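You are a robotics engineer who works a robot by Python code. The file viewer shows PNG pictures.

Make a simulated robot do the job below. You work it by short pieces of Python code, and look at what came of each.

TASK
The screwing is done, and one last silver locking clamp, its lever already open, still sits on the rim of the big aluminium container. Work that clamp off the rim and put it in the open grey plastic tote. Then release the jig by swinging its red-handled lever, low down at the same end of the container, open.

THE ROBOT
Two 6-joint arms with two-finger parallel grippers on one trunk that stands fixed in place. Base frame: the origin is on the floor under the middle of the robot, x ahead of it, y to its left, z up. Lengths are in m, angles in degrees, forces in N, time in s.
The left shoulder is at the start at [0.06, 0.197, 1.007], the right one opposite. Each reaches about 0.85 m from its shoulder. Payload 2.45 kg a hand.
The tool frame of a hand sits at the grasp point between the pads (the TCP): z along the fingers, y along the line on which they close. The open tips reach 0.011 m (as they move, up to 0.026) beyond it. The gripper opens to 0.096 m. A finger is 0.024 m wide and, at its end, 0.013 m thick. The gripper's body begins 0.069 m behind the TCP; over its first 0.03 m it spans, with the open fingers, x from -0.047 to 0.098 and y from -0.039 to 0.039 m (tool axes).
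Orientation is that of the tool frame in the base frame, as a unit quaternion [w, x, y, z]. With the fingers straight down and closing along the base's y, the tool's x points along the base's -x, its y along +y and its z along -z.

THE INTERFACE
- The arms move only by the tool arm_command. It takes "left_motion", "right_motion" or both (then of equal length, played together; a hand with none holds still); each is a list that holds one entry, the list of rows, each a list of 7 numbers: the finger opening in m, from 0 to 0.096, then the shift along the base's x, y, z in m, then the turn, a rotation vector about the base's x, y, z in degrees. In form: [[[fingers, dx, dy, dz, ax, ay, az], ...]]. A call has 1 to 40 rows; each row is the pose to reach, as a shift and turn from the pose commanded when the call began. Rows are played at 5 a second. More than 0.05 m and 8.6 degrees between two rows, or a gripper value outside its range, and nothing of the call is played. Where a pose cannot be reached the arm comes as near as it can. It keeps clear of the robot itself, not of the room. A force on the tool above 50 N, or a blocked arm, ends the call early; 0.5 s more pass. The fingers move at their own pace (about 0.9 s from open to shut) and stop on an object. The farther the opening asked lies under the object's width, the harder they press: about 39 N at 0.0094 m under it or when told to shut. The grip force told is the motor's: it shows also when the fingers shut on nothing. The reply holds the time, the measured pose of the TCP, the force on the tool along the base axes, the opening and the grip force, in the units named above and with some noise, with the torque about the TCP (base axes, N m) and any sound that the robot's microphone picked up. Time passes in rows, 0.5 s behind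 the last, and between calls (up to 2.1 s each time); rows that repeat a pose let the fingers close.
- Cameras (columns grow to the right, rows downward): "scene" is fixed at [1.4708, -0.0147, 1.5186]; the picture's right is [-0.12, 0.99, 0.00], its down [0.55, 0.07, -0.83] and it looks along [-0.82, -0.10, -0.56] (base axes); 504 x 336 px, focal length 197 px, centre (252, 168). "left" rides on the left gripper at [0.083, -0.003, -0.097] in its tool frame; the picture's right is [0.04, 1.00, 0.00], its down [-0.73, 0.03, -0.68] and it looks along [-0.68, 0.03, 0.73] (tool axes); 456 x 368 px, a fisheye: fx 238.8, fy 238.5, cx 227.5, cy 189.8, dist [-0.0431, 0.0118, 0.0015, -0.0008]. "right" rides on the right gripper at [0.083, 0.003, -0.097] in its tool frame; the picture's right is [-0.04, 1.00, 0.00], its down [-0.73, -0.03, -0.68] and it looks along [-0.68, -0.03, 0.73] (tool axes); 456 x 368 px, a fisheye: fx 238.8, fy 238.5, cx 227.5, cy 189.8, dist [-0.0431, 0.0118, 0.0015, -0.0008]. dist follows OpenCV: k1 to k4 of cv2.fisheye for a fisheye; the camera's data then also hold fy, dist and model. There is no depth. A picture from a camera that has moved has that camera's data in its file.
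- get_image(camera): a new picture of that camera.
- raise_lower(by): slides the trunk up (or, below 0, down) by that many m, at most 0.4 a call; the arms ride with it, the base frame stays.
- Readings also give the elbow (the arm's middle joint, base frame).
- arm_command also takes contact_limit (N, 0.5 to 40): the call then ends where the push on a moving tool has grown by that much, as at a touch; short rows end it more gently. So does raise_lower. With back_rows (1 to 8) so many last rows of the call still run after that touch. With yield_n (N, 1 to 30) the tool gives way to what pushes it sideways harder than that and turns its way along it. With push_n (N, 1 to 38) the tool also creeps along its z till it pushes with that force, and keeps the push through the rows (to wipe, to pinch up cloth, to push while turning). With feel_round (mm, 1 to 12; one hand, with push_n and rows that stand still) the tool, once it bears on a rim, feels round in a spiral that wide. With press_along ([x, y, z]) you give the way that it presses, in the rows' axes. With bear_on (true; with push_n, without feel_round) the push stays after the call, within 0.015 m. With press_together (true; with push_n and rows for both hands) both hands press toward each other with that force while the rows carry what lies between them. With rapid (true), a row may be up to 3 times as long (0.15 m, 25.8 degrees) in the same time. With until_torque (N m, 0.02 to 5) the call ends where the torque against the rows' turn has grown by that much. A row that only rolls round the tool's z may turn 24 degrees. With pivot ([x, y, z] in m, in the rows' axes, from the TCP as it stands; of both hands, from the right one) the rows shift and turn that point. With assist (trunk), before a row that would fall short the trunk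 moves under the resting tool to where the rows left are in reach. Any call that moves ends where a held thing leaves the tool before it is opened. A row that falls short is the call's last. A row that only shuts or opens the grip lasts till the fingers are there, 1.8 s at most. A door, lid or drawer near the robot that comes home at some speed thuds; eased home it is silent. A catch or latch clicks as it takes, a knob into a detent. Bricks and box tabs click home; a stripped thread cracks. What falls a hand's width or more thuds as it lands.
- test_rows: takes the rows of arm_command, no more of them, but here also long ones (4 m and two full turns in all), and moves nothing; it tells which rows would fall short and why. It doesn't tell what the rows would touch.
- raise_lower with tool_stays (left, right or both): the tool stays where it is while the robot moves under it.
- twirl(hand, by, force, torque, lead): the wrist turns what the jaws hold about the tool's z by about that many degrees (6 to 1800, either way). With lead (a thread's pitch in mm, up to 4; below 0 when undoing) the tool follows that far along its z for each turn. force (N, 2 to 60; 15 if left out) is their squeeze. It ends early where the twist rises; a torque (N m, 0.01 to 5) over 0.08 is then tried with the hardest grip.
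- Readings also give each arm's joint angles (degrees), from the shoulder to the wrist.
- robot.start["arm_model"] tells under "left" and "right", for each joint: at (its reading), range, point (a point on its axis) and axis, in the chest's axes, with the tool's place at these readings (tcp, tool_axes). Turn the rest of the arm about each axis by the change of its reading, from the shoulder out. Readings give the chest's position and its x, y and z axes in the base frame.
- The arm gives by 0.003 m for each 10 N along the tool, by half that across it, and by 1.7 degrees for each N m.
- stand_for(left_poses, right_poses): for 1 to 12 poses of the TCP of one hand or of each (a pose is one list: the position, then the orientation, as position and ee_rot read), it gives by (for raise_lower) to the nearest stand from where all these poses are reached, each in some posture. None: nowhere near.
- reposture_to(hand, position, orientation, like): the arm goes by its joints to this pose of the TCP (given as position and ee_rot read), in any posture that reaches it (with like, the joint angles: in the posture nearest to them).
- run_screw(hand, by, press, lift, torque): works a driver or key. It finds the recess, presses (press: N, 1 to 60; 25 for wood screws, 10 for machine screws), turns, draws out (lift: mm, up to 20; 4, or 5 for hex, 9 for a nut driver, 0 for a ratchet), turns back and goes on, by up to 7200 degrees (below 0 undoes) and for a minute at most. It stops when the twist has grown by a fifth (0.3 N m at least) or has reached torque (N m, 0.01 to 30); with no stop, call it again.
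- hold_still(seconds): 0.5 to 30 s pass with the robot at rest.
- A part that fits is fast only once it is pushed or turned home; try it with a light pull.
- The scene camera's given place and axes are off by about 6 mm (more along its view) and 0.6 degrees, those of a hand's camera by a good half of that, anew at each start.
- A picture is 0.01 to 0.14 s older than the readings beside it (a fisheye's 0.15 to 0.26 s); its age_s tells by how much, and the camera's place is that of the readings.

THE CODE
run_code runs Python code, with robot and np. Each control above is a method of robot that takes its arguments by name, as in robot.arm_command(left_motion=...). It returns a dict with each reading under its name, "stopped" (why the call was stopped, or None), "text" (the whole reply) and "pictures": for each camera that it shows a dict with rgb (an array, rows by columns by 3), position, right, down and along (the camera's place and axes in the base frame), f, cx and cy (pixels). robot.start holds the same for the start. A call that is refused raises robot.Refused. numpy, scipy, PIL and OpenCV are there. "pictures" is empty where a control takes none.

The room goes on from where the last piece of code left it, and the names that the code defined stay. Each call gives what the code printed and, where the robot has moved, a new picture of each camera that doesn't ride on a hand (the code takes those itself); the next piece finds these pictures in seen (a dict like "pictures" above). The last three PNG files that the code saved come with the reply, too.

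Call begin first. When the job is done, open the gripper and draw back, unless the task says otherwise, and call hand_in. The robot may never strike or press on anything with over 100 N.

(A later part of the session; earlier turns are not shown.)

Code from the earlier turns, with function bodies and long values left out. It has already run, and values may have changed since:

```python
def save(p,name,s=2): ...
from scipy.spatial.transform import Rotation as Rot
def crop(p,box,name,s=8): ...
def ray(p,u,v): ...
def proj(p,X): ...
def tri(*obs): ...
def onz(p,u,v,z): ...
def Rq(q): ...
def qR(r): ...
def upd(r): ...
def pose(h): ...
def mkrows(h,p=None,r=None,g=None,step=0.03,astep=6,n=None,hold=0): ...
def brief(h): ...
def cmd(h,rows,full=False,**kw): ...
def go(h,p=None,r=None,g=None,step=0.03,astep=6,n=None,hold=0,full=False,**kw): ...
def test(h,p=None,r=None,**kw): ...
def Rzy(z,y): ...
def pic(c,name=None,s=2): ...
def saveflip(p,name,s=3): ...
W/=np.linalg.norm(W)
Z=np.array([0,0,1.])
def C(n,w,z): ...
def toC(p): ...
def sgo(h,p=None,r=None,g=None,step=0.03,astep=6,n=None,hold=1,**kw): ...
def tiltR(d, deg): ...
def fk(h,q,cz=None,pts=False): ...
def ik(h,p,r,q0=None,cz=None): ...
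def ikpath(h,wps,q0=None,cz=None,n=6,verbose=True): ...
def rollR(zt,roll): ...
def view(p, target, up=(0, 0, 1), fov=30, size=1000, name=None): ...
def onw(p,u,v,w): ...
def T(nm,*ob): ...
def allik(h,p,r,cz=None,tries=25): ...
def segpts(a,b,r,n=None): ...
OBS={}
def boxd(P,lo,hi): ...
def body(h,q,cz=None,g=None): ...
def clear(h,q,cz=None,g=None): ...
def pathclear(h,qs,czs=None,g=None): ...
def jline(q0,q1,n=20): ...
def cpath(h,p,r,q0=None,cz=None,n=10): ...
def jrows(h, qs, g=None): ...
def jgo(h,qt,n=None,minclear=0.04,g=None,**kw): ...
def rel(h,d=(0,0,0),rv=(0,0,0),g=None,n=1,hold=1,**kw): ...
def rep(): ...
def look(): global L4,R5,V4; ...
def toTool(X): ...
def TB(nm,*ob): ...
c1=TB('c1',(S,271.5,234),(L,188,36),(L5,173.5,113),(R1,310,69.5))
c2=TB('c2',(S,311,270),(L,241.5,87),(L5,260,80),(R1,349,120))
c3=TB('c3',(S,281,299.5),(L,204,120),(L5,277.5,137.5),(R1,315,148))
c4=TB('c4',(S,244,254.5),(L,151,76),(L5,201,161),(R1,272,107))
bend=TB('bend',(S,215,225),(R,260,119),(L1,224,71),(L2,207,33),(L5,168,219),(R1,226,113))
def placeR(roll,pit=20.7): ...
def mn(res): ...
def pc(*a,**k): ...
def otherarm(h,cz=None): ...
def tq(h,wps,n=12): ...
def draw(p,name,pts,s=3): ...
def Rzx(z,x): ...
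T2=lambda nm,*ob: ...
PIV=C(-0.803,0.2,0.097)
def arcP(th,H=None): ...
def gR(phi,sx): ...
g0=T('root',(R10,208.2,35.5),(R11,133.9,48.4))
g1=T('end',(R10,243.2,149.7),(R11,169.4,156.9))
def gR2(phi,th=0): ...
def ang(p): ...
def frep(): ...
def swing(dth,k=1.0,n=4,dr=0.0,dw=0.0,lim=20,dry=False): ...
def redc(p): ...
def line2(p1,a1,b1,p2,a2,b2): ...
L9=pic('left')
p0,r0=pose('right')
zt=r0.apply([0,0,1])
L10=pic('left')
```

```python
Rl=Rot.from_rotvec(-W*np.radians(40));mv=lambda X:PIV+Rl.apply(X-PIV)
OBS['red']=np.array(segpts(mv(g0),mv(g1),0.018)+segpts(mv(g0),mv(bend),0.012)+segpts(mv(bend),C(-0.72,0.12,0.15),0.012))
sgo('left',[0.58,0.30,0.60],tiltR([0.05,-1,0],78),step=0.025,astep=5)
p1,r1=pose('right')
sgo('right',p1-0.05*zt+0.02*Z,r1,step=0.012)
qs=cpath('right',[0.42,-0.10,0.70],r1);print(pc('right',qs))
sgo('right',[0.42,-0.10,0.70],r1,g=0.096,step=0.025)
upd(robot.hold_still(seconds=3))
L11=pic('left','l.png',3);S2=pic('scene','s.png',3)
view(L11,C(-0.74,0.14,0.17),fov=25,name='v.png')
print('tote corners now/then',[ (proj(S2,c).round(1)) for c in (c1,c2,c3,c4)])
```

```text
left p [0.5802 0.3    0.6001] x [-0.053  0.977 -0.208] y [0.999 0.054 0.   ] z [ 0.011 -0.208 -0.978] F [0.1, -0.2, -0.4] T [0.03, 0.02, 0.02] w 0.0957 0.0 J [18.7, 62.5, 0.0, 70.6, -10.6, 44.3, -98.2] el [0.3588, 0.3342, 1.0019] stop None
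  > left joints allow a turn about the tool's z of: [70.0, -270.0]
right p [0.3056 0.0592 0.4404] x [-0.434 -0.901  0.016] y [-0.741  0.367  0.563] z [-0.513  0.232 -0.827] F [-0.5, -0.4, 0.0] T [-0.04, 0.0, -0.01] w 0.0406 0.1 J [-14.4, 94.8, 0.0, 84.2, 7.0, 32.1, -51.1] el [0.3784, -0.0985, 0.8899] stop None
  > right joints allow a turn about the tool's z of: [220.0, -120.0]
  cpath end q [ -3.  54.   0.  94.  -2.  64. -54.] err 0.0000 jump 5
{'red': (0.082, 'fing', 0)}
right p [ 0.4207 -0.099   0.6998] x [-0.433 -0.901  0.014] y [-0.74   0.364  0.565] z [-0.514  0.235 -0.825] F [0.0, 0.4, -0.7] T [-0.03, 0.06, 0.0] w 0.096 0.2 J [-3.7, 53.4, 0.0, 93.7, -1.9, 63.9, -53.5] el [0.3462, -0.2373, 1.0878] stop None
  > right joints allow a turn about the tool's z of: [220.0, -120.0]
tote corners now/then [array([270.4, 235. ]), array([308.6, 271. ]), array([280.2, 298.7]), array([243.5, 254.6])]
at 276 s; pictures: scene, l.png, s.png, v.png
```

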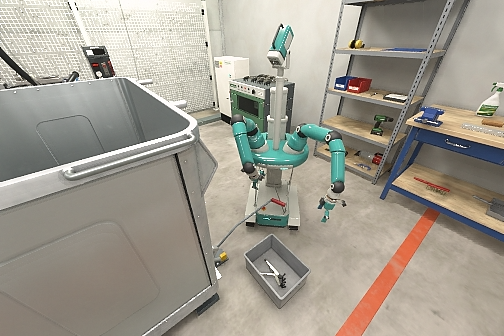

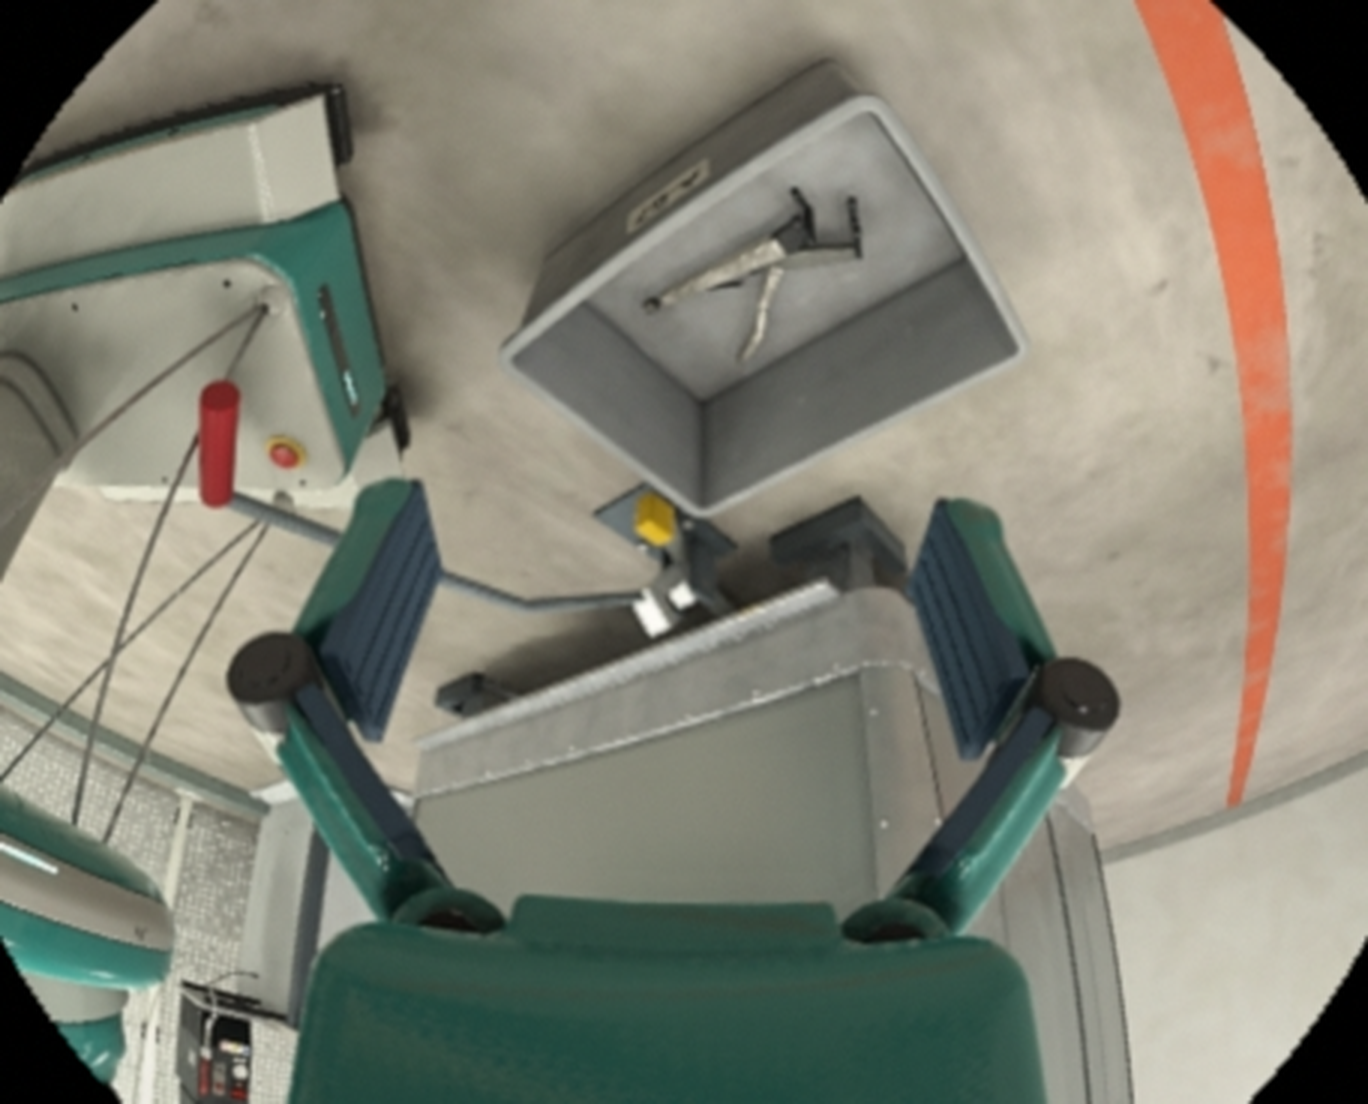

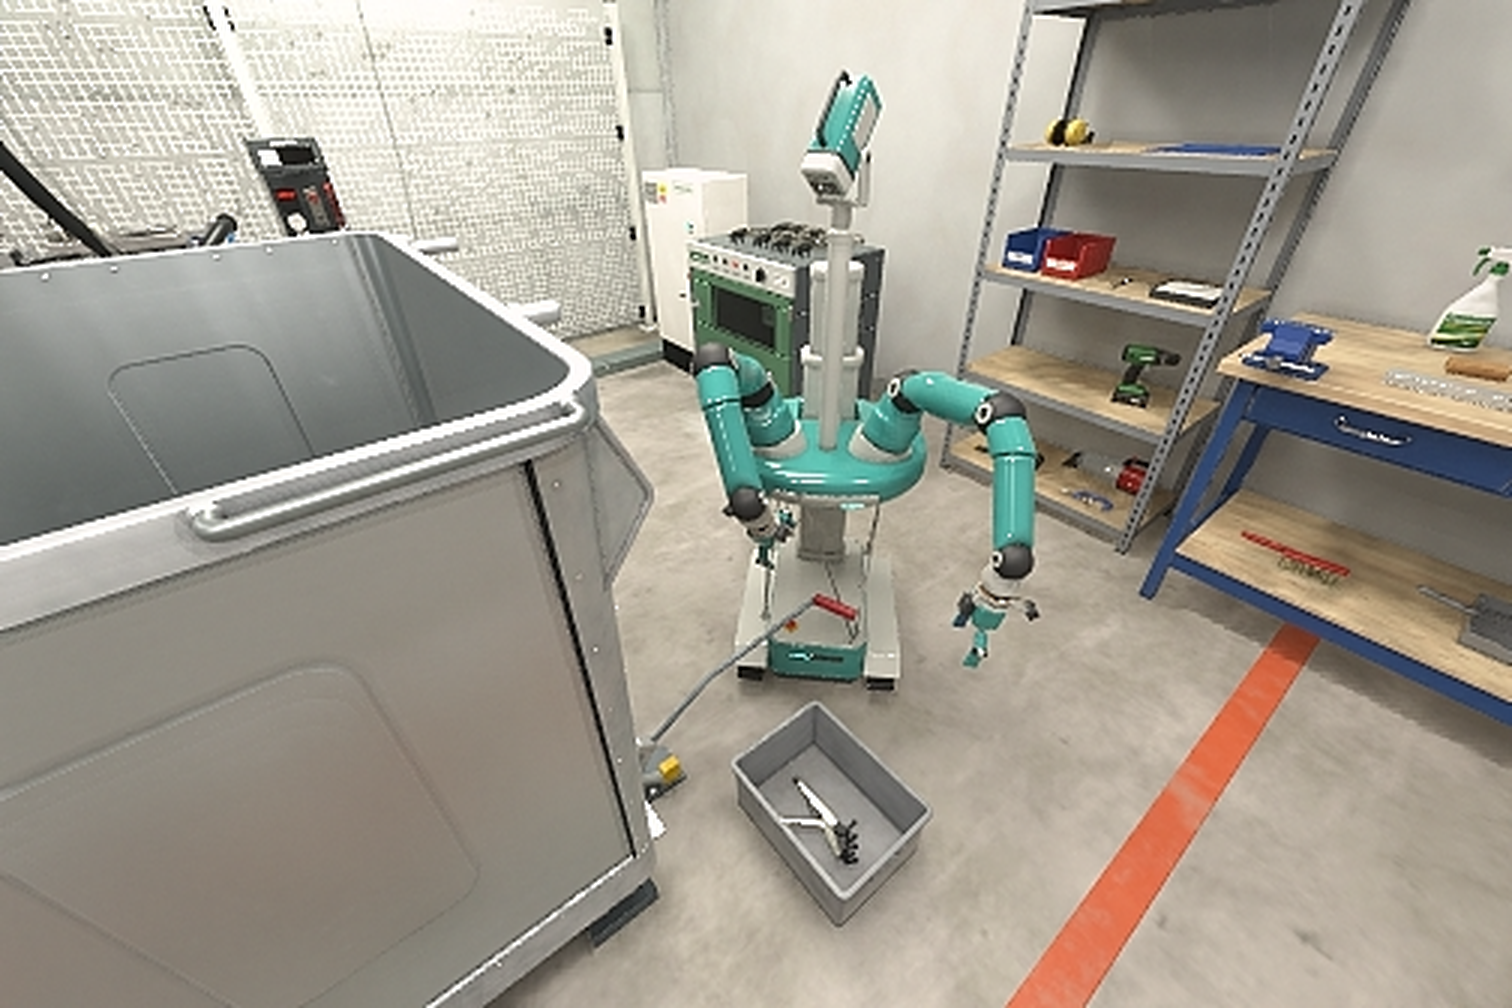

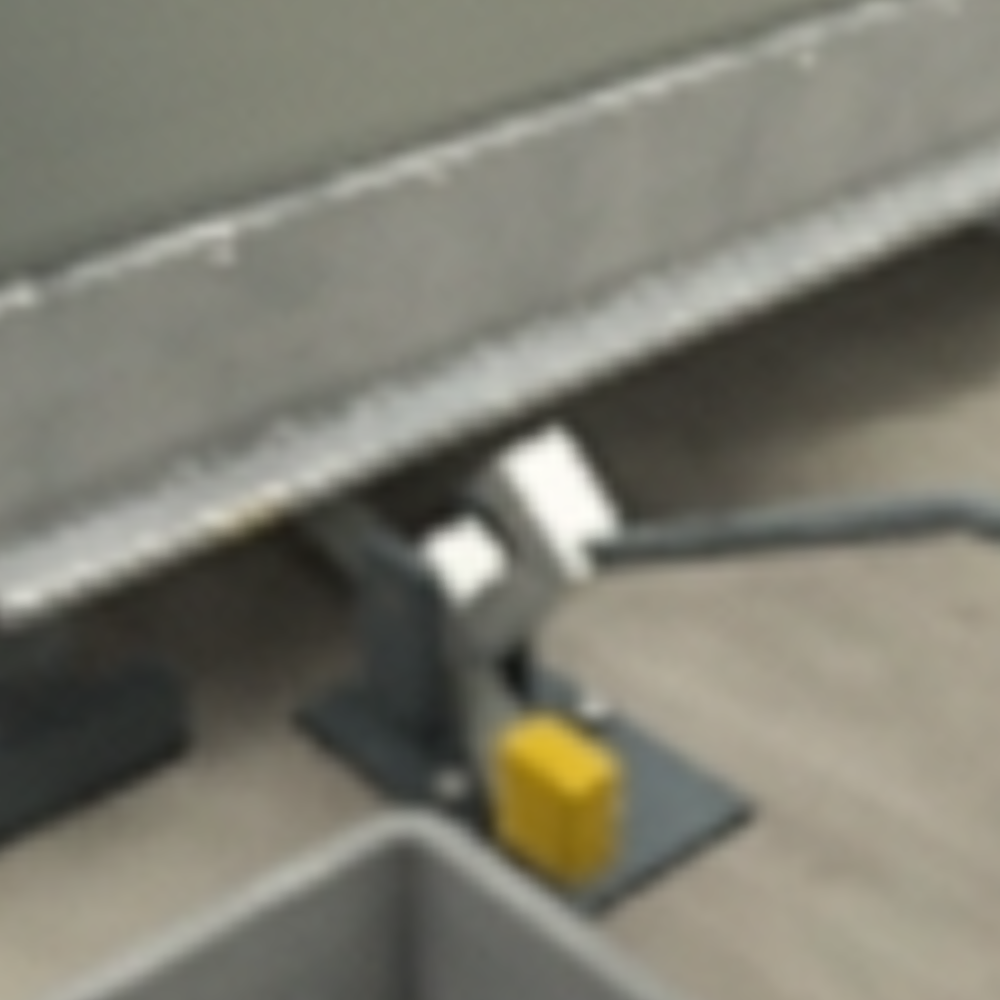

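Request:
hand_in()

```text
Handed in.
```

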